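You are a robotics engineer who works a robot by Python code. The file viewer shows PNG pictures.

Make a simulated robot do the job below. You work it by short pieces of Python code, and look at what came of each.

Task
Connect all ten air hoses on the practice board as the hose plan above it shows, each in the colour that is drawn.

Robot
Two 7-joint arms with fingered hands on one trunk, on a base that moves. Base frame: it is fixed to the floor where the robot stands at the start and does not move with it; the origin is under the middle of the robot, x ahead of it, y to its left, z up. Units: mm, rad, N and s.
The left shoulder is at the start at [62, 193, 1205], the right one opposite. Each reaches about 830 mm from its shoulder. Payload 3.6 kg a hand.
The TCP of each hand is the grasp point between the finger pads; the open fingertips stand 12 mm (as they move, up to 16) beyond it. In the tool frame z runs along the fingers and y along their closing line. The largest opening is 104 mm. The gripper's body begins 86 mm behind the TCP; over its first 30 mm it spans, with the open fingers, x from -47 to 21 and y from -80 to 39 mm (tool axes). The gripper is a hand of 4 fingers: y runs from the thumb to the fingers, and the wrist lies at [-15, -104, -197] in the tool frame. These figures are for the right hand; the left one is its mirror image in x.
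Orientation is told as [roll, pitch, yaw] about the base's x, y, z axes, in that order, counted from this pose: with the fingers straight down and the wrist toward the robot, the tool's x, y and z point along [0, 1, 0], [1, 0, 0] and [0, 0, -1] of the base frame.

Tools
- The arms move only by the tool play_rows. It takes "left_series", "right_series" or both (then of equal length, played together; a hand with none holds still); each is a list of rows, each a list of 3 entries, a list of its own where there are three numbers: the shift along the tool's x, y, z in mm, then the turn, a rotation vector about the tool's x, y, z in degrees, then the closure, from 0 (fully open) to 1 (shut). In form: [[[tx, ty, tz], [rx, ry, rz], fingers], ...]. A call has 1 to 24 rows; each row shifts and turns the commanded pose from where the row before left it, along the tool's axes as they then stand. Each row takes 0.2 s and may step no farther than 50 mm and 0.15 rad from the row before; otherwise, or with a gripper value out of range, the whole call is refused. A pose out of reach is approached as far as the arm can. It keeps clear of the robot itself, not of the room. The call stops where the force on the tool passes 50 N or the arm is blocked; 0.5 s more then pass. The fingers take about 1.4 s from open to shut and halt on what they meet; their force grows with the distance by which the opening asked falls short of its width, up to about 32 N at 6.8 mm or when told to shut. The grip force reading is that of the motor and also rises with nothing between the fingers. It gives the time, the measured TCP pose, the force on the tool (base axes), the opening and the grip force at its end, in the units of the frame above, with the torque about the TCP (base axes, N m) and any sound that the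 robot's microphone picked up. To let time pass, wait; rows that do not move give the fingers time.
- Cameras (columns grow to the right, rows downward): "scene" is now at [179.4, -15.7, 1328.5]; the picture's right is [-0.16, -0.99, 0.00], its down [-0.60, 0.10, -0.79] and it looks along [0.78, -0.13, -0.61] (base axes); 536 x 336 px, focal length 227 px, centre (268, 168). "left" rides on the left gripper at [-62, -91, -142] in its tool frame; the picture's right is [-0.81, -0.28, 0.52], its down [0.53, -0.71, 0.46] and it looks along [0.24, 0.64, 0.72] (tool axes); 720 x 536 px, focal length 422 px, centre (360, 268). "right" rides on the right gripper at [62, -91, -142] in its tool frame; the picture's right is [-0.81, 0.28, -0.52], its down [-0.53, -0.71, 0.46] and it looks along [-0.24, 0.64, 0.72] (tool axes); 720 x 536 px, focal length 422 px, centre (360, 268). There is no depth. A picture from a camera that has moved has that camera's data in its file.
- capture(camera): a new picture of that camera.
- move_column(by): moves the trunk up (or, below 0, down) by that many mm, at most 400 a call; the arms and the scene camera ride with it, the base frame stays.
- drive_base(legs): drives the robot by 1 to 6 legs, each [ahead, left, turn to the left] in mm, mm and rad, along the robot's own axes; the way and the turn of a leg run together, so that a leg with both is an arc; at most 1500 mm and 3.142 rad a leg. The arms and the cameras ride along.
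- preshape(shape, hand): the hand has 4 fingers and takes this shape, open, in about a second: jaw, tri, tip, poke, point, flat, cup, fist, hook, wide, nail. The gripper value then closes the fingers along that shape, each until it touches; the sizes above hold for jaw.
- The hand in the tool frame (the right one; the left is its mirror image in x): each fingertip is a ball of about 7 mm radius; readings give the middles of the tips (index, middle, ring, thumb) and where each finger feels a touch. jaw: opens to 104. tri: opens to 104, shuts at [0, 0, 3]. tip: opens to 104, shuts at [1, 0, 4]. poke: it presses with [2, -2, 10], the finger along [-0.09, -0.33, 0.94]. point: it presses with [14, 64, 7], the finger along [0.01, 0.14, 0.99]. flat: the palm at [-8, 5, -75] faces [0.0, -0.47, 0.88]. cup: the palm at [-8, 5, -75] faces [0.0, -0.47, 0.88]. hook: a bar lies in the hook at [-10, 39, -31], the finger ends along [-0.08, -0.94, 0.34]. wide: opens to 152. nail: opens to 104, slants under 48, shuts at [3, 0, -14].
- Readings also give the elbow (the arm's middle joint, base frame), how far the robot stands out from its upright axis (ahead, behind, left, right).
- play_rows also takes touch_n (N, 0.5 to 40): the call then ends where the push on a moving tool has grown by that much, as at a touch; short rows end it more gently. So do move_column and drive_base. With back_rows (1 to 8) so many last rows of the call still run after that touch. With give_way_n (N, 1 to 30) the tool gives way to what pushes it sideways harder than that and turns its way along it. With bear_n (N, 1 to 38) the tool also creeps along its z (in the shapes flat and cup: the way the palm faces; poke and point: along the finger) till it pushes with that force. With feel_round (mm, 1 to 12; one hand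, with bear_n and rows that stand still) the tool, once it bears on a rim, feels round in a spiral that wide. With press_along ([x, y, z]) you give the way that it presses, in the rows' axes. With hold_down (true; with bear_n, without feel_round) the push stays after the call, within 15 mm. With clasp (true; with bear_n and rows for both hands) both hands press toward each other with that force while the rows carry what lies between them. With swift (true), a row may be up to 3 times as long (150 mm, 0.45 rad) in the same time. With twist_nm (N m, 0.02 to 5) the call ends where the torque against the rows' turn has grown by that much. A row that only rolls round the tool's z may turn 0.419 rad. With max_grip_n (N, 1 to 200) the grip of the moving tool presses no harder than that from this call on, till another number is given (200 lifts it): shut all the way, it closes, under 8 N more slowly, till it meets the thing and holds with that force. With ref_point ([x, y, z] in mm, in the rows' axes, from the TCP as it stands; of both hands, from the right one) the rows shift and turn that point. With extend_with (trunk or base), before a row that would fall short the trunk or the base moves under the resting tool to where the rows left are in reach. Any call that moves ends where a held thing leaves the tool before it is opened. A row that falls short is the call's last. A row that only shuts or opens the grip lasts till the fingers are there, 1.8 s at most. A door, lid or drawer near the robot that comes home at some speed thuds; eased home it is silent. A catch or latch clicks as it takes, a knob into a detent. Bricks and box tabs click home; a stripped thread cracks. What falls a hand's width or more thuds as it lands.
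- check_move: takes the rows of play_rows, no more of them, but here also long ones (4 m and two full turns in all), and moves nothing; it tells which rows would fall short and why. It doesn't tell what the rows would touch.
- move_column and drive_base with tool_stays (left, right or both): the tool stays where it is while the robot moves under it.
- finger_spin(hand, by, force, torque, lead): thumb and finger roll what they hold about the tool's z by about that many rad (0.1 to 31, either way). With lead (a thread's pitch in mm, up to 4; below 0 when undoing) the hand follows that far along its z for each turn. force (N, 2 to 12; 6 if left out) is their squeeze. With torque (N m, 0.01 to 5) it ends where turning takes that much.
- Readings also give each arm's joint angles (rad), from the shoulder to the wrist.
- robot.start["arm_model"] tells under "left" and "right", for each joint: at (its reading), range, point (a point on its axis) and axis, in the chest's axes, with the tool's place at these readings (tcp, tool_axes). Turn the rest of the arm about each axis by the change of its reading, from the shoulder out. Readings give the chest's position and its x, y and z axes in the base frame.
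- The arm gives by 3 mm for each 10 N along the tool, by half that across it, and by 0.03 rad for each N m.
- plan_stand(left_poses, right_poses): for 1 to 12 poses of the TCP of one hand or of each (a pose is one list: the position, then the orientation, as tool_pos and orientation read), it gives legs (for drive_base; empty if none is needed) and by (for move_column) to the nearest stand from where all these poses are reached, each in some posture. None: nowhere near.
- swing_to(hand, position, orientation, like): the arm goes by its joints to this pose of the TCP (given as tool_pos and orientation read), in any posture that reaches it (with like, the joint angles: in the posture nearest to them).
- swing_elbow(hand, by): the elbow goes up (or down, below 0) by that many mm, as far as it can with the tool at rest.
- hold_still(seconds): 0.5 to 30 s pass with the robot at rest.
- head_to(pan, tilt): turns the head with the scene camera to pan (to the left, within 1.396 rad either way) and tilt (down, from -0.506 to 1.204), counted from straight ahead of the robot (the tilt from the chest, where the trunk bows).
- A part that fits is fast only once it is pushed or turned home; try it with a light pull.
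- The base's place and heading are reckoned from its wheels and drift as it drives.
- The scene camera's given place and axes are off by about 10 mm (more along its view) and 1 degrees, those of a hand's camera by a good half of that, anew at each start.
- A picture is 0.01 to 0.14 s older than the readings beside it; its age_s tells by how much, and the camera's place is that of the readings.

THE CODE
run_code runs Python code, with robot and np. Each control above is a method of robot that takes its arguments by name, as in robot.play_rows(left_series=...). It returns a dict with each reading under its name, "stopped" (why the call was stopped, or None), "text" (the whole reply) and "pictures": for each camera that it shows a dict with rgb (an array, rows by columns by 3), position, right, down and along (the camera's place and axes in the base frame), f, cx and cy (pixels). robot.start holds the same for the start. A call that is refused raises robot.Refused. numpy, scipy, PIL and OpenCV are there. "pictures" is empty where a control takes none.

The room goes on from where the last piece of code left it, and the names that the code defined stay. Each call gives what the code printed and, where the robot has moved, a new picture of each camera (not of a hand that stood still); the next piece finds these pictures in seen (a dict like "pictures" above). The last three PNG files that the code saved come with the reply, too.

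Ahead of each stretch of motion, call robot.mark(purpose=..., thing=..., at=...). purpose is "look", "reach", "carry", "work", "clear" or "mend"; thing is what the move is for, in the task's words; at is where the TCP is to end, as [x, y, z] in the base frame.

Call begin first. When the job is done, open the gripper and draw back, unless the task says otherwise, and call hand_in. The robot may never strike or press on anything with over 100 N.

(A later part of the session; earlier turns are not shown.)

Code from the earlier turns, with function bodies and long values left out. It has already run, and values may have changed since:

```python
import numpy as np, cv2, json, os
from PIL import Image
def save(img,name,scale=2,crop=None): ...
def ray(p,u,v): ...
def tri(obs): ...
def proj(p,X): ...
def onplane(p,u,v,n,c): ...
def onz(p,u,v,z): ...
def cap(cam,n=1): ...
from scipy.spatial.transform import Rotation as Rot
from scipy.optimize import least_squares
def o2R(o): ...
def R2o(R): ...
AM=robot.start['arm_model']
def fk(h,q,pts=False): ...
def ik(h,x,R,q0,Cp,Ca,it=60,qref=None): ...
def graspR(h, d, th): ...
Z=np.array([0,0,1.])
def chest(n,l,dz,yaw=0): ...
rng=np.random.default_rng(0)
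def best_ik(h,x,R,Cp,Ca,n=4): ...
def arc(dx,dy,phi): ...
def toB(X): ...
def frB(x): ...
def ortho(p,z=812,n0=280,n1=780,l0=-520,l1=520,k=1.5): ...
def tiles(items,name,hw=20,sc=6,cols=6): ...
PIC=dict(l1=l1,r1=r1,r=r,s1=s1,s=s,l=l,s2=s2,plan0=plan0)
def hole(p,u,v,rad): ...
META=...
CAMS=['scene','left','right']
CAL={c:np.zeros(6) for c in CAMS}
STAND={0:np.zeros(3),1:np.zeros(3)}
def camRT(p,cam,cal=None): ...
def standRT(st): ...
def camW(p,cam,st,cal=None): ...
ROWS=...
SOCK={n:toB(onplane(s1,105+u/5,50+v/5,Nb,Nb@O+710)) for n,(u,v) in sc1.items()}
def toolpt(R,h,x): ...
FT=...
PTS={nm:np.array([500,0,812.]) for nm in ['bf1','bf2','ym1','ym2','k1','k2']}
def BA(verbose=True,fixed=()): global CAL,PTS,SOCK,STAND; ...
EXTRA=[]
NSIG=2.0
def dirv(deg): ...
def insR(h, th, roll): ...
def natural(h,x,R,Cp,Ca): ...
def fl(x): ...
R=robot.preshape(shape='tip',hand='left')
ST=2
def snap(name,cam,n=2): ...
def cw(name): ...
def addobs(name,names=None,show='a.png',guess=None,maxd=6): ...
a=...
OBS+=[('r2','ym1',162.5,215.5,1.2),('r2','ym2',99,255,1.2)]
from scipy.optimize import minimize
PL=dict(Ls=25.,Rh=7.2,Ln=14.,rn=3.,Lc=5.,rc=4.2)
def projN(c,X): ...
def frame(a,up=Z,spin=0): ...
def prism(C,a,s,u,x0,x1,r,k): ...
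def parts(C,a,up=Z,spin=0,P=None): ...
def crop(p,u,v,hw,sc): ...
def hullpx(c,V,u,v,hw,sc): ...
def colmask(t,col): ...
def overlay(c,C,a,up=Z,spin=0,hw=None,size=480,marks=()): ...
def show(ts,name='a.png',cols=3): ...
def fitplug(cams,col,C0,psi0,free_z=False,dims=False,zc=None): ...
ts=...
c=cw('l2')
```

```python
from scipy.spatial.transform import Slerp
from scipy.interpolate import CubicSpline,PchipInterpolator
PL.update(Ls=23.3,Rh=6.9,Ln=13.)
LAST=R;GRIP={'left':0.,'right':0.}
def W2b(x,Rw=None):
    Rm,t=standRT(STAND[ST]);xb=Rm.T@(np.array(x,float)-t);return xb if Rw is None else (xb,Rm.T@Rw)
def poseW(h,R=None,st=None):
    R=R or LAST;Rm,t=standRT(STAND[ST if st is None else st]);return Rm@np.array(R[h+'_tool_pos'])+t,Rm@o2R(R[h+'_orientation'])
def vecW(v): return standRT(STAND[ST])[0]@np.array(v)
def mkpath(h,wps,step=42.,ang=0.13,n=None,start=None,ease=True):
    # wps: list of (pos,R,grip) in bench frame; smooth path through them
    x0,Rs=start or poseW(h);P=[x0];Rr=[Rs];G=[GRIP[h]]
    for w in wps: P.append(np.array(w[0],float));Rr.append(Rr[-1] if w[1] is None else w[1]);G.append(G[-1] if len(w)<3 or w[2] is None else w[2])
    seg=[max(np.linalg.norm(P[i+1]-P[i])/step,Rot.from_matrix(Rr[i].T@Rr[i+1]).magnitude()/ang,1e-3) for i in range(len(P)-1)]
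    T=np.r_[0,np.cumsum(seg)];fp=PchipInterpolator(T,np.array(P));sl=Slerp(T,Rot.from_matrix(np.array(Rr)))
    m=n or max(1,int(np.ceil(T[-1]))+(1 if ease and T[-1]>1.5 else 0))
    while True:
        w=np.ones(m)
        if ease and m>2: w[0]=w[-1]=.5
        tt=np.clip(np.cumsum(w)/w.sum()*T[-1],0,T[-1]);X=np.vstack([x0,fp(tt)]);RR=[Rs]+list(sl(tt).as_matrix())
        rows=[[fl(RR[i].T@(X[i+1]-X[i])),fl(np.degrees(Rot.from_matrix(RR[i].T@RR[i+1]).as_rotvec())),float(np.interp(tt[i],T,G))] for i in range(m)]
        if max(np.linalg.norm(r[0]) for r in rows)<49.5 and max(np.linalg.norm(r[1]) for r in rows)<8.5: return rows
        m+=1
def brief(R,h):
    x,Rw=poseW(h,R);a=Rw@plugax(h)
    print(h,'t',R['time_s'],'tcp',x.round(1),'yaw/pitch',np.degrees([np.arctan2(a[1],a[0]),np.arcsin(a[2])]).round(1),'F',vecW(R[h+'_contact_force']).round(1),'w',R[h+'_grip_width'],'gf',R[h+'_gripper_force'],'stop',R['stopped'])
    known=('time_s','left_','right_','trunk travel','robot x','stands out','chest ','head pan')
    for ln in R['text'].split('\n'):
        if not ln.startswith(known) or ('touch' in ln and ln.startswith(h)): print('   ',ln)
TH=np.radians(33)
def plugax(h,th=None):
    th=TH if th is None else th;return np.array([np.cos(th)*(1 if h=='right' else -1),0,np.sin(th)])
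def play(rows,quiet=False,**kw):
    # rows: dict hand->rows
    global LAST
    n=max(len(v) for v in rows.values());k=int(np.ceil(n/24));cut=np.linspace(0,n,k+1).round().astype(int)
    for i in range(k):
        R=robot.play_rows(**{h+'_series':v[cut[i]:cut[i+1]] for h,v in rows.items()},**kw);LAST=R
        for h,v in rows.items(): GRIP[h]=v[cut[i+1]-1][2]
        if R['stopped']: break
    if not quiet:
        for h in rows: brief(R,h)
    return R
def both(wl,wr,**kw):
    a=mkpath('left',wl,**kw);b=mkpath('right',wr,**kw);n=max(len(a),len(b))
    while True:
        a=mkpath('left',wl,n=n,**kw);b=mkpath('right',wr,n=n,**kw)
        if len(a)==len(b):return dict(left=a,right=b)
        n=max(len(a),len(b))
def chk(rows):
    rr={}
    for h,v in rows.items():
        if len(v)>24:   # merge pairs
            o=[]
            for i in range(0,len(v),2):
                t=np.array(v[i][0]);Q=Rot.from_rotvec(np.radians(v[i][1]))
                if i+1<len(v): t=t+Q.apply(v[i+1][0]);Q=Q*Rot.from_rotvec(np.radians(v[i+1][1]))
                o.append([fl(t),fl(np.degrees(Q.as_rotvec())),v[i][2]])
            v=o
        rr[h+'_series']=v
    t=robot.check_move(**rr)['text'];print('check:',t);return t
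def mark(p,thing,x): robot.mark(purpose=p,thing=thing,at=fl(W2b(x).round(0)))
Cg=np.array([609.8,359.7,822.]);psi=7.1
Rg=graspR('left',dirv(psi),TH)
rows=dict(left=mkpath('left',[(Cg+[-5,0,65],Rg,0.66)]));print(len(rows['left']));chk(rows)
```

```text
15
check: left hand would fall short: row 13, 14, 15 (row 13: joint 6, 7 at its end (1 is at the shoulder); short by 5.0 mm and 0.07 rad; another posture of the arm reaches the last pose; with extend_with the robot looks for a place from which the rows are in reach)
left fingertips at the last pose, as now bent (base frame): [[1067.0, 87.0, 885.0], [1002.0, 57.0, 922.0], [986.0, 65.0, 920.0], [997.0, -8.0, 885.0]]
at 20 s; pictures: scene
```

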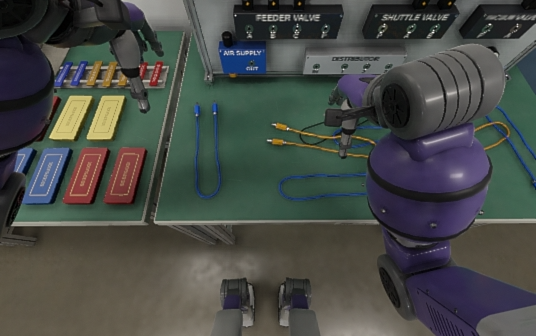

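```python
def chestW(R=None):
    R=R or LAST;Rm,t=standRT(STAND[ST]);return Rm@np.array(R['chest position'])+t,Rm@np.array(R['chest axes']).T
def family(h,x,Rw,Cp=None,Ca=None,n=24):
    if Cp is None: Cp,Ca=chestW()
    rg=np.array(AM[h]['range']);out=[]
    for k in range(n):
        q0=rg[:,0]+(rg[:,1]-rg[:,0])*rng.uniform(.1,.9,7)
        q,e,a,m,el=ik(h,np.array(x,float),Rw,q0,Cp,Ca,it=50)
        if e<1 and a<.01 and not any(np.abs(q-o[1]).max()<.2 for o in out): out.append((m,q,el))
    return sorted(out,key=lambda o:-o[0])
np.set_printoptions(precision=2,suppress=True,linewidth=160)
print(chestW()[0])
for nm,x,Rw in [('pre',Cg+[-5,0,65],Rg),('grasp',Cg,Rg),('ins0',SOCK['OUT']-[13,0,0],insR('left',TH,0)),('ins30',SOCK['OUT']-[13,0,0],insR('left',TH,30))]:
    print(nm)
    for m,q,el in family('left',x,Rw)[:4]:print('  ',round(m,2),q,el.round(0))
```

```text
[ 122.79  236.61 1213.1 ]
pre
   0.3 [ 2.07  0.24 -2.19  1.74 -2.02  1.71  0.36] [ 453.  475. 1209.]
   0.24 [ 2.11  0.21 -2.24  1.74  1.16 -1.66 -2.76] [ 454.  467. 1220.]
   0.13 [ 0.72 -0.27 -0.35  1.74 -1.02 -1.8   1.9 ] [252. 335. 926.]
   0.1 [ 0.7  -0.31 -0.32  1.74  2.08  1.77 -1.26] [247. 325. 928.]
grasp
   0.34 [ 1.89  0.21 -2.18  1.58 -2.16  1.67  0.34] [ 450.  467. 1152.]
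   0.22 [ 1.91  0.19 -2.22  1.58  1.01 -1.64 -2.78] [ 452.  462. 1159.]
   0.19 [ 0.68 -0.21 -0.36  1.58 -0.95 -1.7   2.08] [243. 351. 918.]
   0.14 [ 0.66 -0.26 -0.31  1.58  2.14  1.65 -1.09] [237. 338. 920.]
ins0
   0.36 [ 1.97 -0.02 -2.08  1.26 -2.08  1.65  0.04] [ 454.  393. 1180.]
   0.11 [ 1.04 -0.29 -0.53  1.26 -0.78 -1.81  2.14] [331. 322. 977.]
   0.03 [ 1.   -0.37 -0.41  1.26  2.22  1.74 -1.07] [317. 302. 977.]
ins30
   0.67 [ 1.92  0.34 -1.86  1.56 -2.16  1.34  0.15] [ 447.  501. 1171.]
   0.23 [ 0.97 -0.17 -0.38  1.56 -0.31 -1.76  2.21] [322. 364. 955.]
   0.09 [ 2.05  0.29 -2.05  1.56  1.1  -1.21 -2.91] [ 451.  488. 1206.]
   0.03 [ 0.91 -0.37 -0.17  1.56  2.59  1.67 -1.13] [300. 310. 961.]
at 20 s; pictures: none, as the robot has not moved
```

```python
def longrows(h,poses,start=None,g=0.66):
    x,Rw=start or poseW(h);rows=[]
    for p,Rp in poses:
        rows.append([fl(Rw.T@(np.array(p)-x)),fl(np.degrees(Rot.from_matrix(Rw.T@Rp).as_rotvec())),g]);x,Rw=np.array(p),Rp
    return rows
def dry(h,poses,shift=(0,0,0)):
    sh=np.array(shift,float)
    return robot.check_move(**{h+'_series':longrows(h,[(np.array(p)-sh,Rp) for p,Rp in poses])})['text'].split('\n')[0][:230]
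for dl in (0,-60,-120,-180):
    for roll in (30,45):
        So=SOCK['OUT']
        print(dl,roll,dry('left',[(Cg+[0,0,65],Rg),(Cg,Rg),(Cg+[0,0,50],Rg),(So-[50,0,0],insR('left',TH,roll)),(So-[12,0,0],insR('left',TH,roll))],(0,dl,0)))
for roll in (0,30,45,60):
    print(roll,[ (dl,dry('left',[(np.array([640,236+dl,z]),insR('left',TH,roll)),(np.array([680,236+dl,z]),insR('left',TH,roll))])[:60]) for z in (880,) for dl in (-50,30,110)])
```

```text
0 30 left hand would fall short: row 1, 2, 3, 4 (row 1: joint 6, 7 at its end (1 is at the shoulder); short by 23.0 mm and 0.244 rad; another posture of the arm reaches the last pose; with extend_with the robot looks for a place from w
0 45 left hand would fall short: row 1, 2, 3, 4 (row 1: joint 6, 7 at its end (1 is at the shoulder); short by 23.0 mm and 0.244 rad; another posture of the arm reaches the last pose; with extend_with the robot looks for a place from w
-60 30 every row is in reach
-60 45 every row is in reach
-120 30 every row is in reach
-120 45 every row is in reach
-180 30 every row is in reach
-180 45 every row is in reach
0 [(-50, 'left hand would fall short: row 1, 2 (row 1: the arm would m'), (30, 'every row is in reach'), (110, 'every row is in reach')]
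30 [(-50, 'every row is in reach'), (30, 'every row is in reach'), (110, 'every row is in reach')]
45 [(-50, 'every row is in reach'), (30, 'every row is in reach'), (110, 'every row is in reach')]
60 [(-50, 'every row is in reach'), (30, 'every row is in reach'), (110, 'every row is in reach')]
at 23 s; pictures: scene
```

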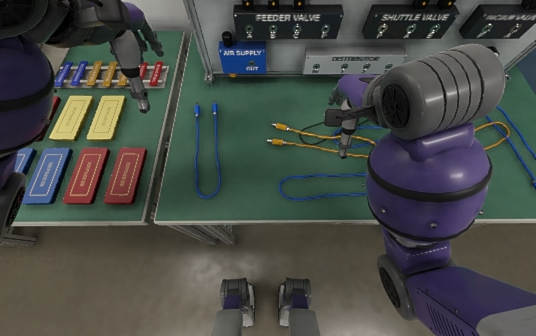

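```python
x0,Rs=poseW('left');print(x0)
for th in (33,37):
  for ps in (7,0):
    Rq=graspR('left',dirv(ps),np.radians(th));Rm_=graspR('left',dirv(-40),np.radians(th))
    print(th,ps,'direct',dry('left',[(Cg+[0,0,50],Rq),(Cg,Rq)])[:150])
    print(th,ps,'via',dry('left',[(Cg+[20,20,90],Rm_),(Cg+[15,5,50],Rq),(Cg,Rq)])[:150])
```

```text
[ 513.39  412.47 1017.5 ]
33 7 direct left hand would fall short: row 1, 2 (row 1: joint 6, 7 at its end (1 is at the shoulder); short by 22.0 mm and 0.209 rad; another posture of the arm 
33 7 via every row is in reach
33 0 direct every row is in reach
33 0 via every row is in reach
37 7 direct every row is in reach
37 7 via every row is in reach
37 0 direct every row is in reach
37 0 via every row is in reach
at 26 s; pictures: scene
```

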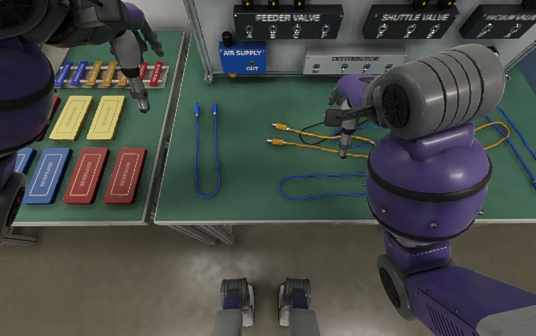

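```python
TH=np.radians(35)
Rg=graspR('left',dirv(psi),TH)
rows=dict(left=mkpath('left',[(Cg+[10,22,105],graspR('left',dirv(-40),np.radians(25)),0.66),(Cg+[3,0,45],Rg,0.66)]));print(len(rows['left']))
t=chk(rows)
if 'every row' in t:
    mark('reach','blue hose for AIR SUPPLY OUT',Cg)
    R=play(rows);print(R['text'])
    snap('l3','left')
```

```text
15
check: every row is in reach
left fingertips at the last pose, as now bent (base frame): [[1072.0, 81.0, 866.0], [1007.0, 52.0, 901.0], [991.0, 60.0, 898.0], [1002.0, -14.0, 866.0]]
left t 31.7 tcp [611.7 358.5 867.2] yaw/pitch [7. 0.] F [ 0.1 -0.1 -0.1] w 33.1 gf 0.0 stop None
    left joints allow a turn about the tool's z of: [3.316, -0.698]
time_s: 31.7
left_tool_pos: [1036.5, 35.3, 867.2]
left_orientation: [-0.611, -0.002, 0.937]
left_contact_force: [0.0, -0.1, -0.1]
left_moment: [0.02, 0.01, -0.02]
left_grip_width: 33.1
left_gripper_force: 0.0
left_shape: tip
left_fingertips: [[-0.4, 25.4, 4.5], [8.7, -3.8, -47.1], [25.4, -7.7, -55.1], [0.0, -25.6, 2.7]]
left_joint angles: [0.873, 0.047, -0.679, 1.676, -0.613, -2.009, 2.257]
left_elbow: [851.6, 301.0, 934.4]
right_tool_pos: [754.1, -62.2, 934.3]
right_orientation: [0.0, 0.0, -0.77]
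right_contact_force: [-0.4, 0.5, -0.1]
right_moment: [0.0, -0.01, 0.01]
right_grip_width: 103.7
right_gripper_force: 0.0
right_shape: jaw
right_fingertips: [[5.4, 57.4, 3.0], [-11.1, 59.0, 3.6], [-27.9, 59.0, -0.4], [0.5, -58.9, 1.5]]
right_joint angles: [0.574, 0.164, -0.244, 2.505, 0.023, -1.976, 0.302]
right_elbow: [496.8, 54.1, 902.6]
left joints allow a turn about the tool's z of: [3.316, -0.698]
trunk travel left (down, up): [-436.0, 100.0]
robot x, y, heading: [565.0, 314.4, -0.769]
stands out: [550.0, 260.0, 260.0, 295.0]
chest position: [597.1, 281.7, 1213.2]
chest axes: [[0.6521, -0.631, -0.4202], [0.6954, 0.7186, 0.0], [0.302, -0.2923, 0.9074]]
head pan, tilt: [0.0, 1.148]
at 32 s; pictures: scene, left
```

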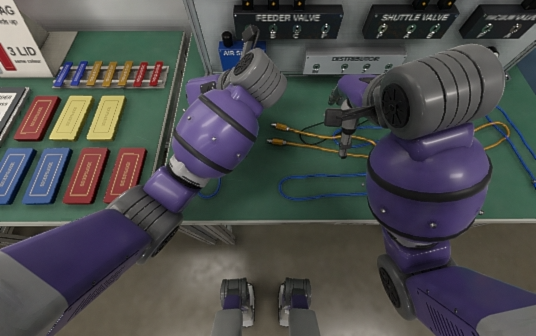

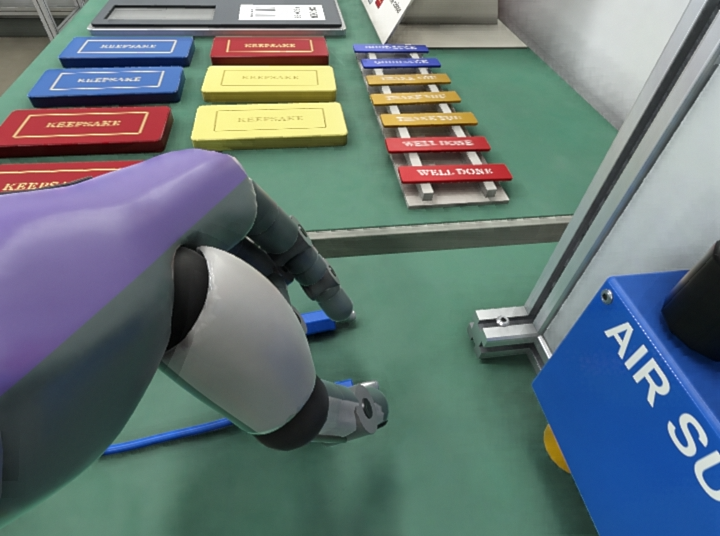

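```python
c=cw('l3');ts=[]
C2=np.array([604.3,404.8,822.])
for C in (Cg,C2): ts.append(overlay(c,C,dirv(7.1)))
tips=[poseW('left')[0]+poseW('left')[1]@np.array(f) for f in LAST['left_fingertips']]
ts.append(overlay(c,Cg,dirv(7.1),hw=90,marks=[tips[0],tips[3]]))
show(ts)
tiles([('l3',PIC['l3'],502,321),('l2',PIC['l2'],418,235),('l3',PIC['l3'],607,296),('l2',PIC['l2'],429,155)],'b.png',hw=20,sc=8,cols=4)
```

```text
at 32 s; pictures: a.png, b.png
```

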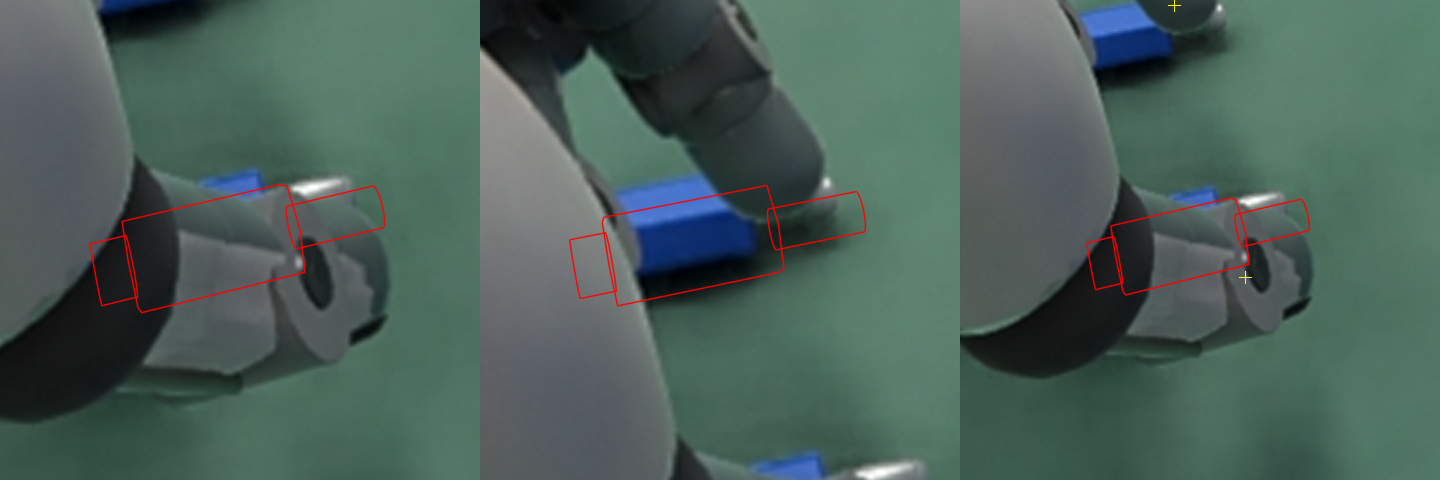

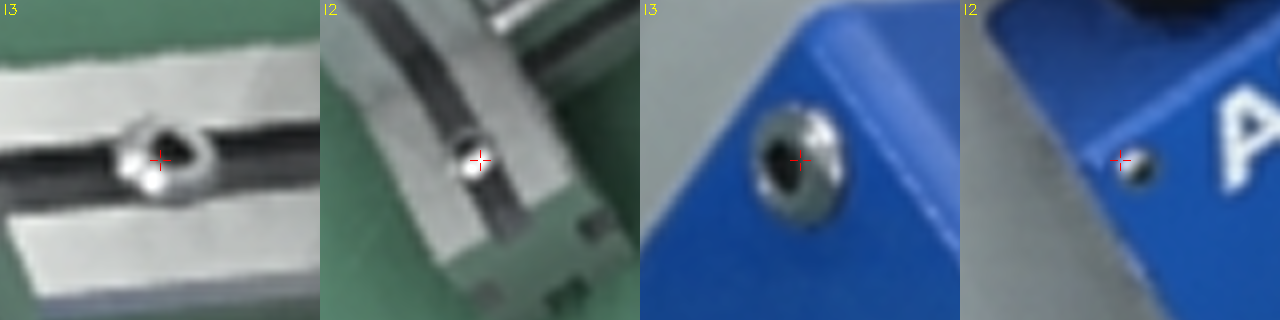

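```python
c2=cw('l2');c3=cw('l3')
def addpt(nm,obs,sg=0.7,table=False):
    X,e=tri([(cw(k),u,v) for k,u,v in obs]);(PTS if table else FREE)[nm]=X
    for k,u,v in obs: OBS.append((k,nm,u,v,sg))
    print(nm,X,e)
FREE={}
import inspect
def BA(verbose=True):
    global CAL,STAND,SOCK,PTS,FREE
    sn=list(SOCK);pn=list(PTS);fn=list(FREE);sts=sorted(STAND);ALL={**SOCK,**PTS,**FREE};an=sn+pn+fn;ix={n:i for i,n in enumerate(an)}
    x0=np.concatenate([CAL[c] for c in CAMS]+[STAND[k] for k in sts]+[ALL[n] for n in an])
    def unpack(x):
        i=18;cal={c:x[6*j:6*j+6] for j,c in enumerate(CAMS)}
        st={k:x[i+3*j:i+3*j+3] for j,k in enumerate(sts)};i+=3*len(sts)
        return cal,st,x[i:].reshape(-1,3)
    used=sorted({o[0] for o in OBS});G={k:[o for o in OBS if o[0]==k] for k in used}
    G={k:(np.array([ix[o[1]] for o in g]),np.array([o[2:4] for o in g]),np.array([o[4] for o in g])[:,None]) for k,g in G.items()}
    RC={k:camRT(PIC[k],None,np.zeros(6)) for k in set(used)|{f[0] for f in FT}}
    def res(x):
        cal,st,P=unpack(x);r=[];dR={c:Rot.from_rotvec(cal[c][:3]).as_matrix() for c in CAMS};SR={k:standRT(st[k]) for k in sts}
        for k in used:
            cm,sk=META[k];Rc,t=RC[k];t=t+Rc@cal[cm][3:];Rm,tm=SR[sk];d=(P[G[k][0]]-(Rm@t+tm))@(Rm@Rc@dR[cm]);p=PIC[k]
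            r.append(((np.array([p['cx'],p['cy']])+p['f']*d[:,:2]/d[:,2:]-G[k][1])/G[k][2]).ravel())
        for k,X,u,v in FT:
            cm=META[k][0];Rc,t=RC[k];d=(Rc@dR[cm]).T@(X-t-Rc@cal[cm][3:]);p=PIC[k]
            r.append([(p['cx']+p['f']*d[0]/d[2]-u)/1.5,(p['cy']+p['f']*d[1]/d[2]-v)/1.5])
        for c in CAMS:
            k=1 if c=='scene' else .55;r+=[cal[c][:3]/(0.012*k),cal[c][3:]/(7*k)]
        for k in sts: r.append((st[k]-SPRI.get(k,0))/(np.array([.01,.01,.05]) if k==1 else np.array([40,40,.05])))
        for row in ROWS.values():
            zs=P[[ix[n] for n in row],2];r.append((zs-zs.mean())/0.1)
        ns=P[:len(sn),0];r.append((ns-ns.mean())/NSIG)
        zs=P[len(sn):len(sn)+len(pn),2];r.append((zs-zs.mean())/0.7)
        Pd={n:P[i] for n,i in ix.items()}
        for f in EXTRA: r.append(f(cal,st,Pd))
        return np.concatenate(r)
    so=least_squares(res,x0,x_scale='jac',loss='soft_l1',f_scale=2,max_nfev=30)
    cal,st,P=unpack(so.x);CAL={c:v.copy() for c,v in cal.items()};STAND={k:v.copy() for k,v in st.items()}
    SOCK={n:P[ix[n]].copy() for n in sn};PTS={n:P[ix[n]].copy() for n in pn};FREE={n:P[ix[n]].copy() for n in fn}
    if verbose:
        i=0
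        for k in used:
            m=len(G[k][0]);rr=so.fun[i:i+2*m].reshape(-1,2)*G[k][2];i+=2*m;print(k,np.sqrt((rr**2).sum(1).mean()).round(2),end='; ')
        print();print('FT',so.fun[i:i+2*len(FT)]*1.5)
        sd=np.sqrt(np.diag(np.linalg.pinv(so.jac.T@so.jac)))
        for j,c in enumerate(CAMS):print(c,np.degrees(CAL[c][:3]),CAL[c][3:],'sd',np.degrees(sd[6*j:6*j+3]),sd[6*j+3:6*j+6])
        print({k:(v*[1,1,57.3]).round(2) for k,v in STAND.items()},'table plug z',np.mean([v[2] for v in PTS.values()]).round(1),'face n',np.mean([v[0] for v in SOCK.values()]).round(1))
    return so
SPRI={};NSIG=0.2
addpt('bolt',[('l3',503,319.8),('l2',418,234)])
addpt('screw',[('l3',604.6,296.6),('l2',432,155.7)])
addpt('p1',[('l2',*proj(c2,Cg)),('l3',*(proj(c3,Cg)+[-7.5,-3.2]))],1.0,True)
addpt('p2',[('l2',*proj(c2,C2)),('l3',*(proj(c3,C2)+[-7,-3.7]))],1.0,True)
so=BA();print(PTS['p1'],PTS['p2'],SOCK['OUT'])
print(poseW('left')[0])
```

```text
bolt [697.78 381.43 846.34] [0.2, 0.2]
screw [685.75 332.24 928.15] [0.4, 0.4]
p1 [606.21 359.24 827.96] [0.3, 0.3]
p2 [600.63 403.52 828.34] [0.2, 0.2]
l 1.66; l1 0.32; l2 0.42; l3 0.26; plan0 0.33; r 0.43; r1 0.63; r2 0.28; s 0.7; s1 0.47; s2 0.46; 
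FT [ 0.79 -2.46 -0.04 -4.57  1.51 -0.12  1.36 -0.76  1.4   1.33]
scene [0.13 0.31 0.19] [ 2.77 -2.38 -4.71] sd [0.1  0.12 0.05] [1.38 1.14 0.62]
left [ 0.13 -0.29 -0.46] [ 4.89 -0.65 -4.09] sd [0.14 0.14 0.1 ] [0.75 0.68 0.86]
right [ 0.36 -0.22  0.03] [ 3.61 -4.87 -8.68] sd [0.12 0.08 0.09] [0.65 0.84 1.13]
{0: array([  2.53, -11.6 ,  -1.06]), 1: array([-0.  ,  0.  , -0.16]), 2: array([-0.94, -2.17, -0.73])} table plug z 826.7 face n 687.2
[606.12 356.95 826.67] [600.6  401.94 826.8 ] [687.19 260.36 893.85]
[611.8 356.7 867.2]
at 32 s; pictures: none, as the robot has not moved
```

```python
PINCH=np.array([0,0,3.6])
def tcp_for(P,Rw,off=PINCH): return np.array(P,float)-Rw@off
def line(h,d,n,g=None):
    x,Rw=poseW(h);return [[fl(Rw.T@np.array(d,float)/n),[0,0,0],GRIP[h] if g is None else g] for i in range(n)]
P=PTS['p1']-dirv(psi)*1.0
xg=tcp_for([P[0],P[1],827.7],Rg)
R=play(dict(left=mkpath('left',[(xg+[0,0,16],Rg,0.68),(xg+[0,0,5],Rg,0.68)],step=14)))
snap('l4','left')
R=play(dict(left=line('left',[0,0,-9],9)),touch_n=2.5);print(R['left_fingertips'],R['left_moment'])
x,Rw=poseW('left');print([(x+Rw@np.array(f)).round(1) for f in R['left_fingertips']])
snap('l5','left')
show([overlay(cw(k),PTS['p1'],dirv(psi),hw=90) for k in('l4','l5')])
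```

```text
left t 33.0 tcp [603.8 357.4 835. ] yaw/pitch [ 7.  -0.1] F [ 0.8 -0.6  0.3] w 33.0 gf 0.0 stop None
    left joints allow a turn about the tool's z of: [3.491, -1.047]
left t 34.7 tcp [604.5 357.1 832. ] yaw/pitch [ 6.8 -0.2] F [-0.2 -0.1  0.4] w 35.0 gf 0.0 stop stopped in row 6 (left hand): the force on the tool changed by as much as was asked; the commanded pose now lies on the row's line, as far along as the tool got
    left joints allow a turn about the tool's z of: [3.491, -1.222]
    stopped in row 6 (left hand): the force on the tool changed by as much as was asked; the commanded pose now lies on the row's line, as far along as the tool got
[[0.0, 24.0, 4.4], [8.7, -3.8, -47.1], [25.4, -7.7, -55.1], [-0.2, -24.7, 2.2]] [-0.01, 0.03, 0.02]
[array([604.1, 381.2, 828.4]), array([571.1, 349.2, 865.7]), array([553.4, 343.1, 862.7]), array([608.8, 332.7, 830.3])]
at 35 s; pictures: scene, left, a.png
```

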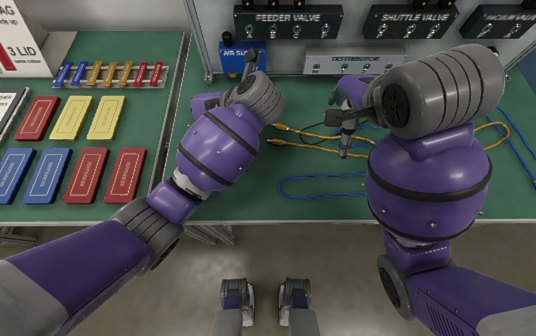

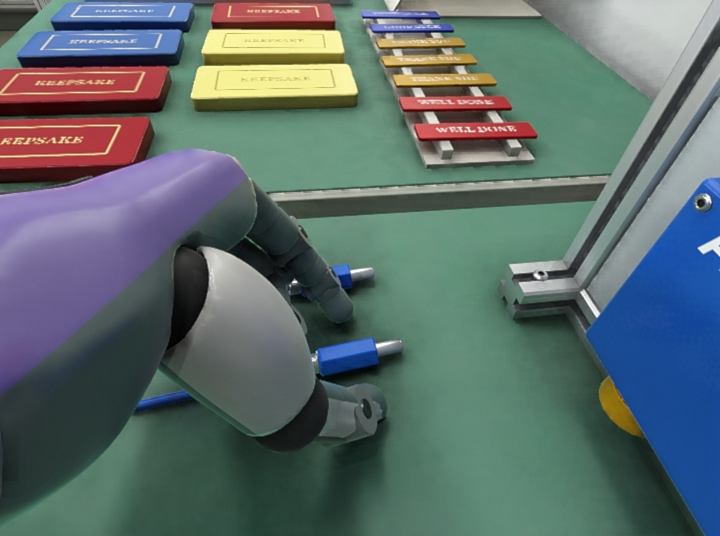

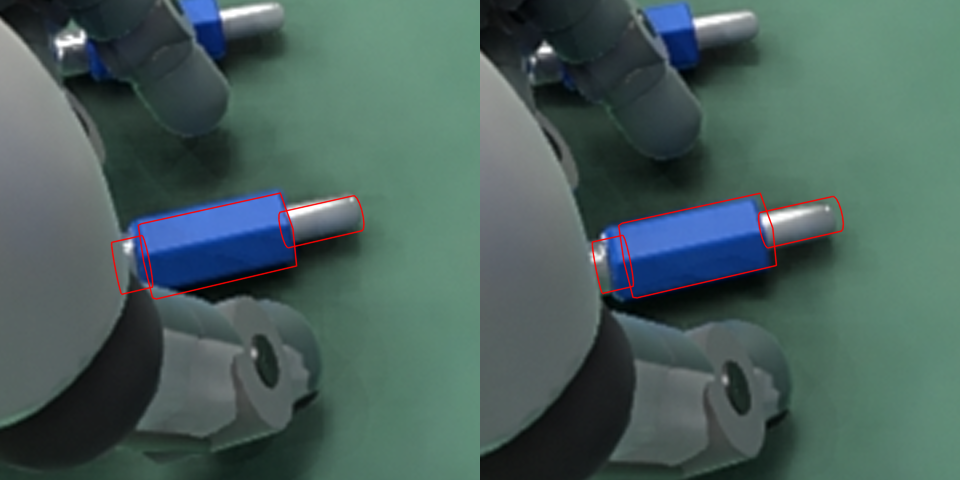

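```python
PL.update(Ls=24.,Ln=12.7)
mark('reach','blue hose plug',xg)
rows=line('left',-dirv(psi)*1.8,1,0.8)+[[[0,0,0],[0,0,0],1.0]]
R=play(dict(left=rows),max_grip_n=25);print(R['left_fingertips'],R['left_moment'])
snap('l6','left');R6=R
print(R['text'])
```

```text
left t 36.3 tcp [601.2 355.8 833.4] yaw/pitch [ 6.9 -0.2] F [-1.2 -0.2  2.5] w 2.8 gf 5.2 stop None
    left_touch: [[0.1, 3.8, 6.2], -, -, [1.7, -7.1, 5.4]]
    left joints allow a turn about the tool's z of: [3.491, -1.222]
[[-1.9, 8.3, 3.7], [9.2, -3.6, -49.1], [24.8, -6.8, -57.7], [-0.7, -11.9, 3.0]] [-0.01, 0.0, 0.01]
time_s: 36.3
left_tool_pos: [1028.2, 41.9, 833.4]
left_orientation: [-0.608, -0.003, 0.936]
left_contact_force: [-1.0, 0.7, 2.5]
left_moment: [-0.01, 0.0, 0.01]
left_grip_width: 2.8
left_gripper_force: 5.2
left_shape: tip
left_fingertips: [[-1.9, 8.3, 3.7], [9.2, -3.6, -49.1], [24.8, -6.8, -57.7], [-0.7, -11.9, 3.0]]
left_touch: [[0.1, 3.8, 6.2], -, -, [1.7, -7.1, 5.4]]
left_joint angles: [0.806, 0.049, -0.686, 1.635, -0.63, -1.937, 2.318]
left_elbow: [838.3, 312.6, 922.7]
right_tool_pos: [754.0, -62.1, 934.3]
right_orientation: [0.0, 0.0, -0.77]
right_contact_force: [0.6, -0.3, 0.2]
right_moment: [0.03, 0.0, 0.0]
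right_grip_width: 103.7
right_gripper_force: 0.0
right_shape: jaw
right_fingertips: [[5.4, 57.4, 3.0], [-11.1, 59.0, 3.6], [-27.9, 59.0, -0.4], [0.5, -58.9, 1.5]]
right_joint angles: [0.574, 0.164, -0.244, 2.505, 0.023, -1.976, 0.302]
right_elbow: [496.8, 54.1, 902.6]
left joints allow a turn about the tool's z of: [3.491, -1.222]
trunk travel left (down, up): [-436.0, 100.0]
robot x, y, heading: [565.0, 314.4, -0.769]
stands out: [538.0, 260.0, 260.0, 295.0]
chest position: [597.0, 281.8, 1213.2]
chest axes: [[0.6521, -0.631, -0.4201], [0.6954, 0.7186, 0.0001], [0.3019, -0.2922, 0.9075]]
head pan, tilt: [0.0, 1.148]
at 36 s; pictures: scene, left
```

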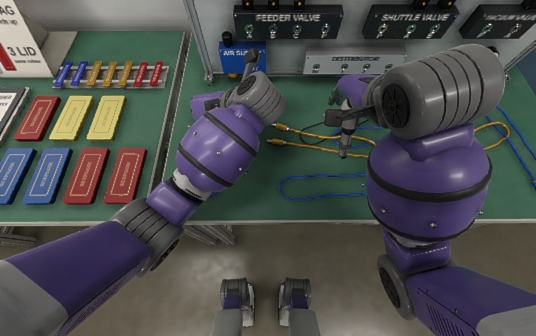

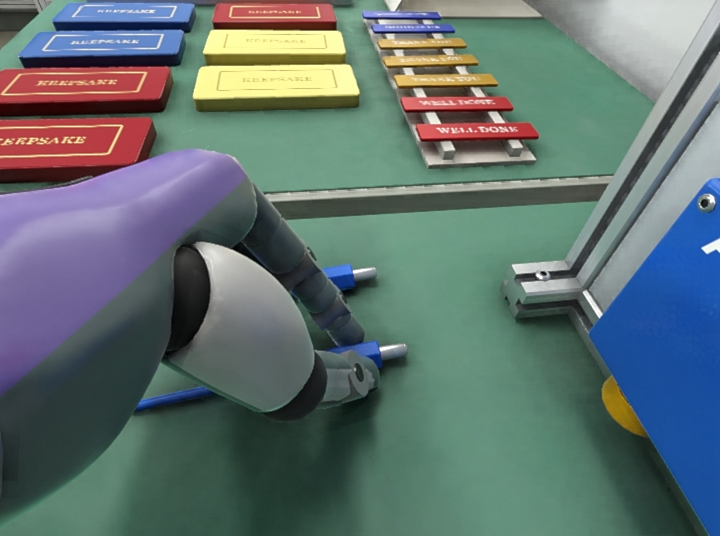

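```python
def tinfo(h,R=None):
    R=R or LAST;x,Rw=poseW(h,R);f=R[h+'_fingertips']
    print('  tips W',(x+Rw@np.array(f[0])).round(1),(x+Rw@np.array(f[3])).round(1),'tool',f[0],f[3],'M',vecW(R[h+'_moment']))
mark('mend','blue hose plug',xg)
x,Rw=poseW('left')
R=play(dict(left=[[[0,0,0],[0,0,0],0.8]]*3),bear_n=6,press_along=fl(Rw.T@-Z));tinfo('left')
```

```text
left t 38.0 tcp [601.1 354.8 833. ] yaw/pitch [7.  0.2] F [-1.8 -1.1  6.4] w 21.9 gf 0.0 stop None
    left_touch: [[4.9, 18.5, 10.5], -, -, [4.9, -20.9, 11.2]]
    left joints allow a turn about the tool's z of: [3.491, -1.222]
  tips W [601.  373.2 829.8] [605.4 336.3 831.2] tool [0.1, 18.3, 3.8] [-0.5, -18.8, 2.7] M [-0.08  0.01 -0.06]
at 38 s; pictures: scene, left
```

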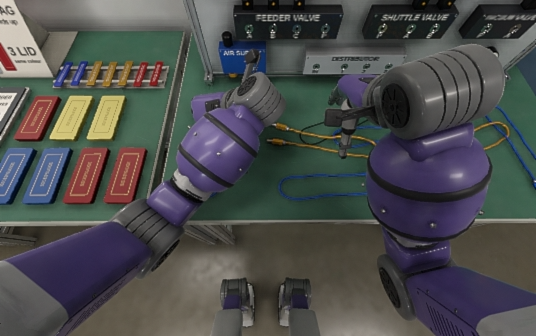

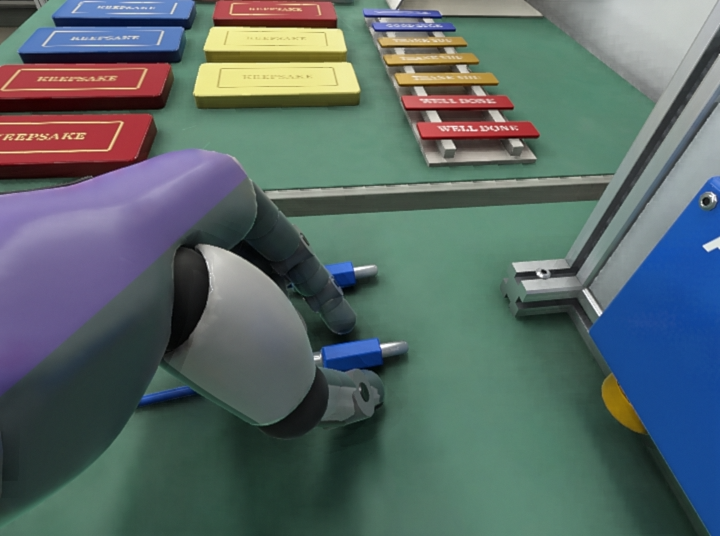

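```python
x,Rw=poseW('left')
R=play(dict(left=[[[0,0,0],[0,0,0],1.0]]*5),bear_n=3,press_along=fl(Rw.T@-Z),max_grip_n=25);tinfo('left')
snap('l7','left');R7=R
show([overlay(cw(k),PTS['p1'],dirv(psi),hw=90) for k in('l6','l7')])
```

```text
left t 39.5 tcp [601.1 355.1 833. ] yaw/pitch [7.4 0.1] F [ 0.6 -0.9  2.5] w 4.6 gf 4.7 stop None
    left_touch: [[1.1, 3.6, 5.4], -, -, [0.0, -6.2, 5.8]]
    left joints allow a turn about the tool's z of: [3.491, -1.222]
  tips W [603.  364.8 831.1] [605.3 343.5 832. ] tool [-1.5, 9.4, 3.3] [-1.6, -12.1, 2.4] M [ 0.08  0.   -0.03]
at 40 s; pictures: scene, left, a.png
```

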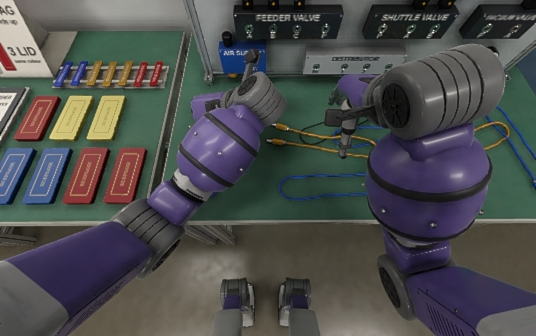

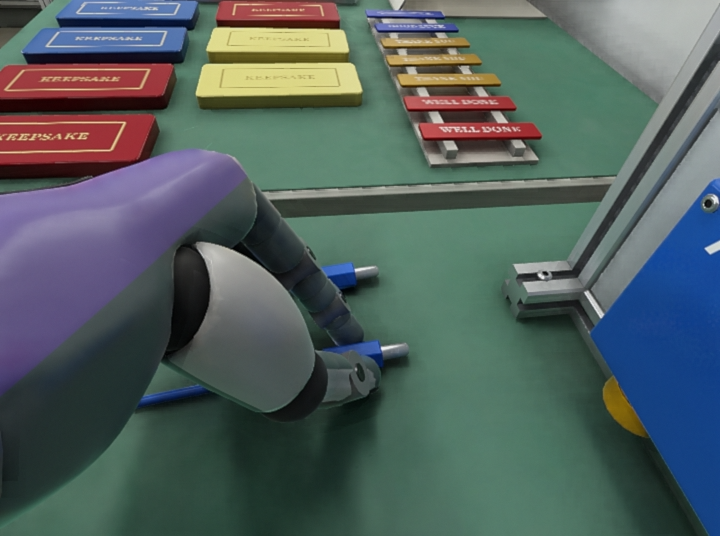

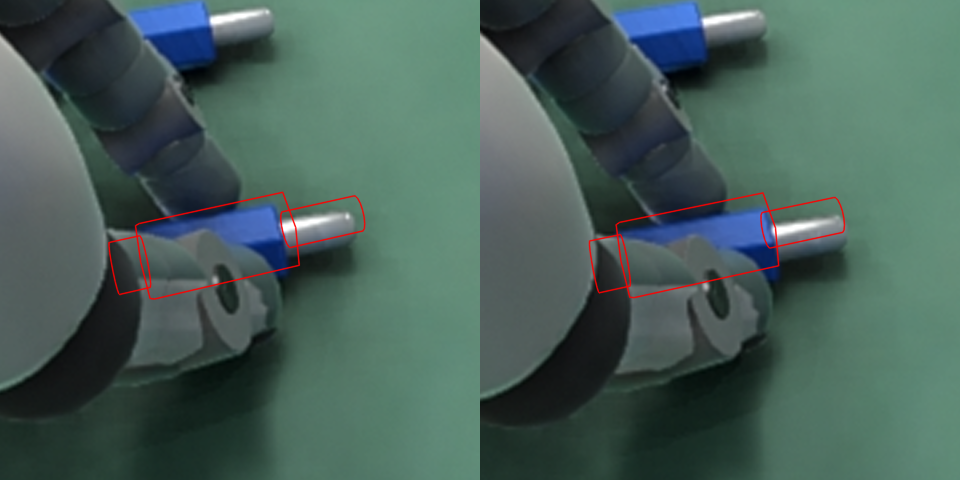

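```python
x,Rw=poseW('left')
R=play(dict(left=[[[0,0,0],[0,0,0],0.83]]*2+[[[0,0,0],[0,0,0],0.83]]*2),bear_n=12,press_along=fl(Rw.T@-Z),max_grip_n=200);tinfo('left')
R=play(dict(left=[[[0,0,0],[0,0,0],1.0]]*5),bear_n=12,press_along=fl(Rw.T@-Z));tinfo('left')
snap('l8','left');R8=R
show([overlay(cw(k),PTS['p1'],dirv(psi),hw=90) for k in('l7','l8')])
```

```text
left t 41.6 tcp [601.  355.8 832.3] yaw/pitch [ 7.3 -0. ] F [-0.7 -0.6  1.3] w 15.5 gf 2.7 stop None
    left_touch: [[-1.3, 4.5, 3.2], -, -, [0.1, -5.8, 3.3]]
    left joints allow a turn about the tool's z of: [3.491, -1.222]
  tips W [603.2 363.7 832.1] [603.8 346.4 832. ] tool [-2.5, 7.5, 2.0] [-1.1, -9.7, 1.2] M [ 0.01 -0.01 -0.01]
left t 43.4 tcp [601.2 355.9 831.8] yaw/pitch [7.4 0.6] F [-0.2  0.1 12.2] w 13.6 gf 31.8 stop None
    left_touch: [[-0.8, 4.5, 3.1], -, -, [-1.0, -5.6, 2.9]]
    left joints allow a turn about the tool's z of: [3.491, -1.222]
  tips W [602.6 362.6 832. ] [604.4 347.3 831.6] tool [-2.0, 6.5, 1.2] [-1.6, -8.9, 1.4] M [ 0.05 -0.05 -0.03]
at 43 s; pictures: scene, left, a.png
```

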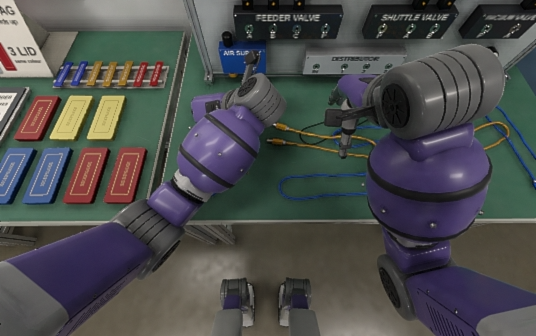

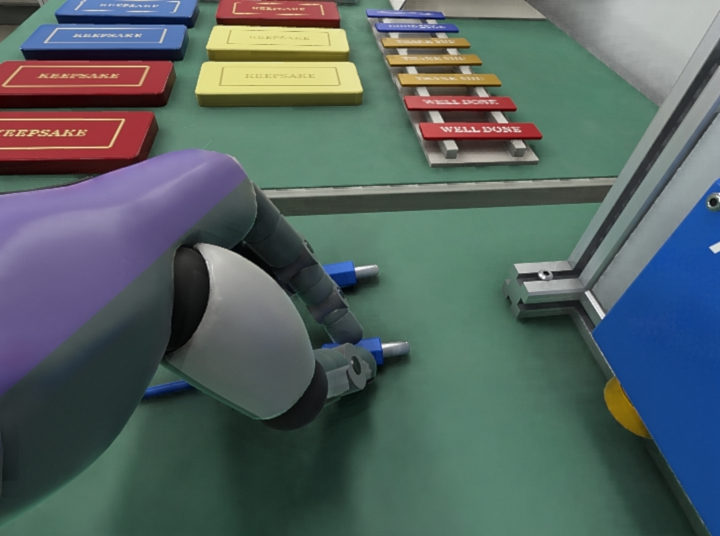

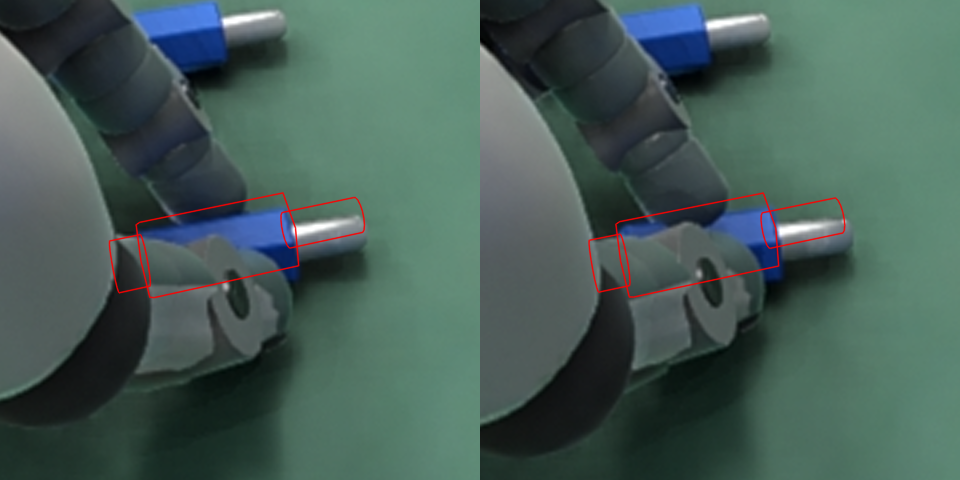

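```python
mark('carry','blue hose plug to AIR SUPPLY OUT',SOCK['OUT']-[16,0,0])
R=play(dict(left=line('left',[0,0,8],2)+line('left',[0,0,24],2)));tinfo('left')
snap('l9','left');R9=R
def handcrop(k,sc=5): 
    h=META[k][0];u=375 if h=='left' else 345
    return crop(PIC[k],u,362,48,sc)
show([handcrop(k) for k in ('l7','l8','l9')])
```

```text
left t 44.8 tcp [600.9 356.7 851.3] yaw/pitch [7.4 0.1] F [-0.6 -0.3  0.4] w 0.2 gf 13.8 stop stopped in row 4 (left hand): the held thing left the tool; the commanded pose is now the measured one
    left joints allow a turn about the tool's z of: [3.491, -0.873]
    stopped in row 4 (left hand): the held thing left the tool; the commanded pose is now the measured one
  tips W [603.9 364.  849. ] [603.7 351.4 848.7] tool [-1.9, 6.8, 4.1] [-0.2, -5.7, 3.3] M [ 0.    0.   -0.01]
at 45 s; pictures: scene, left, a.png
```

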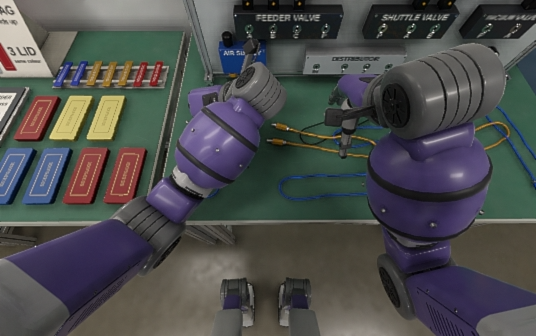

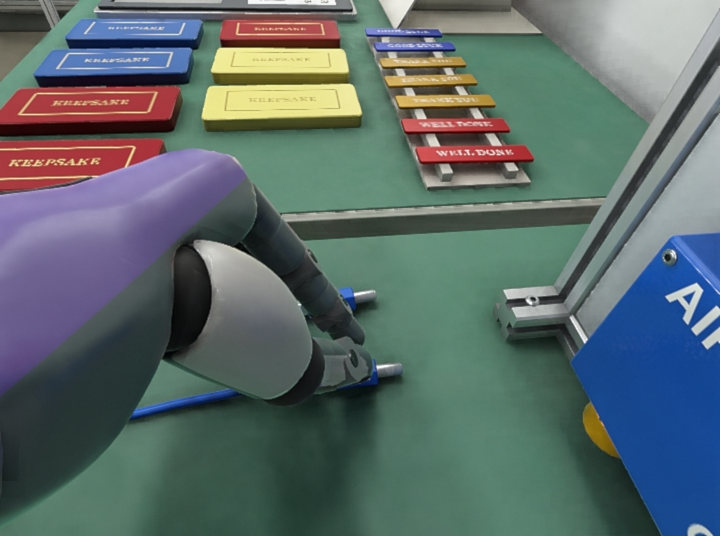

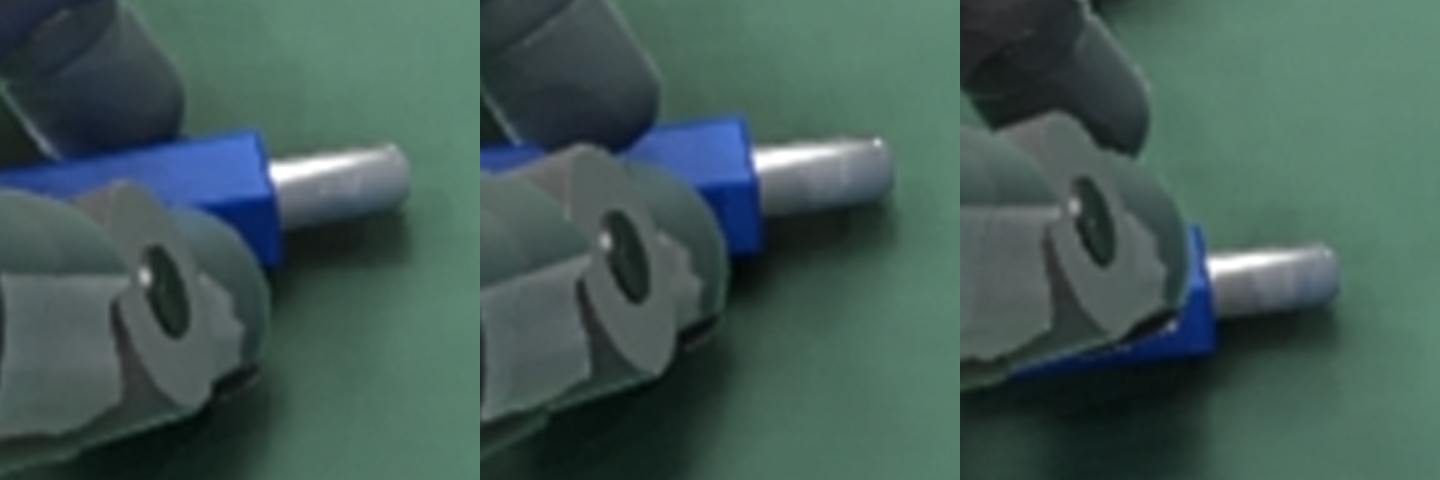

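```python
mark('mend','blue hose plug',[604,355,850])
R=robot.preshape(shape='nail',hand='left');LAST=R;GRIP['left']=0.;print(R['left_fingertips'],R['left_grip_width'])
R=play(dict(left=[[[0,0,0],[0,0,0],0.78]]));tinfo('left');print(R['left_fingertips'])
snap('l10','left');snap('r3','right')
save(PIC['l10']['rgb'],'a.png',5,(220,200,440,440));save(PIC['r3']['rgb'],'b.png',5,(0,0,200,150))
```

```text
[[0.2, 52.7, 3.7], [9.1, -4.2, -47.0], [25.4, -7.7, -55.2], [0.3, -54.0, 3.5]] 94.5
left t 47.9 tcp [600.9 356.6 851.3] yaw/pitch [7.3 0. ] F [-0.2 -0.3  0.5] w 21.8 gf 0.1 stop None
    left joints allow a turn about the tool's z of: [3.491, -0.873]
  tips W [593.4 372.8 864.4] [595.7 338.4 864.9] tool [-3.1, 17.0, -13.9] [-1.7, -17.4, -15.4] M [-0.03 -0.01 -0.01]
[[-3.1, 17.0, -13.9], [9.1, -4.2, -47.0], [25.4, -7.7, -55.2], [-1.7, -17.4, -15.4]]
at 48 s; pictures: scene, left, a.png, b.png
```

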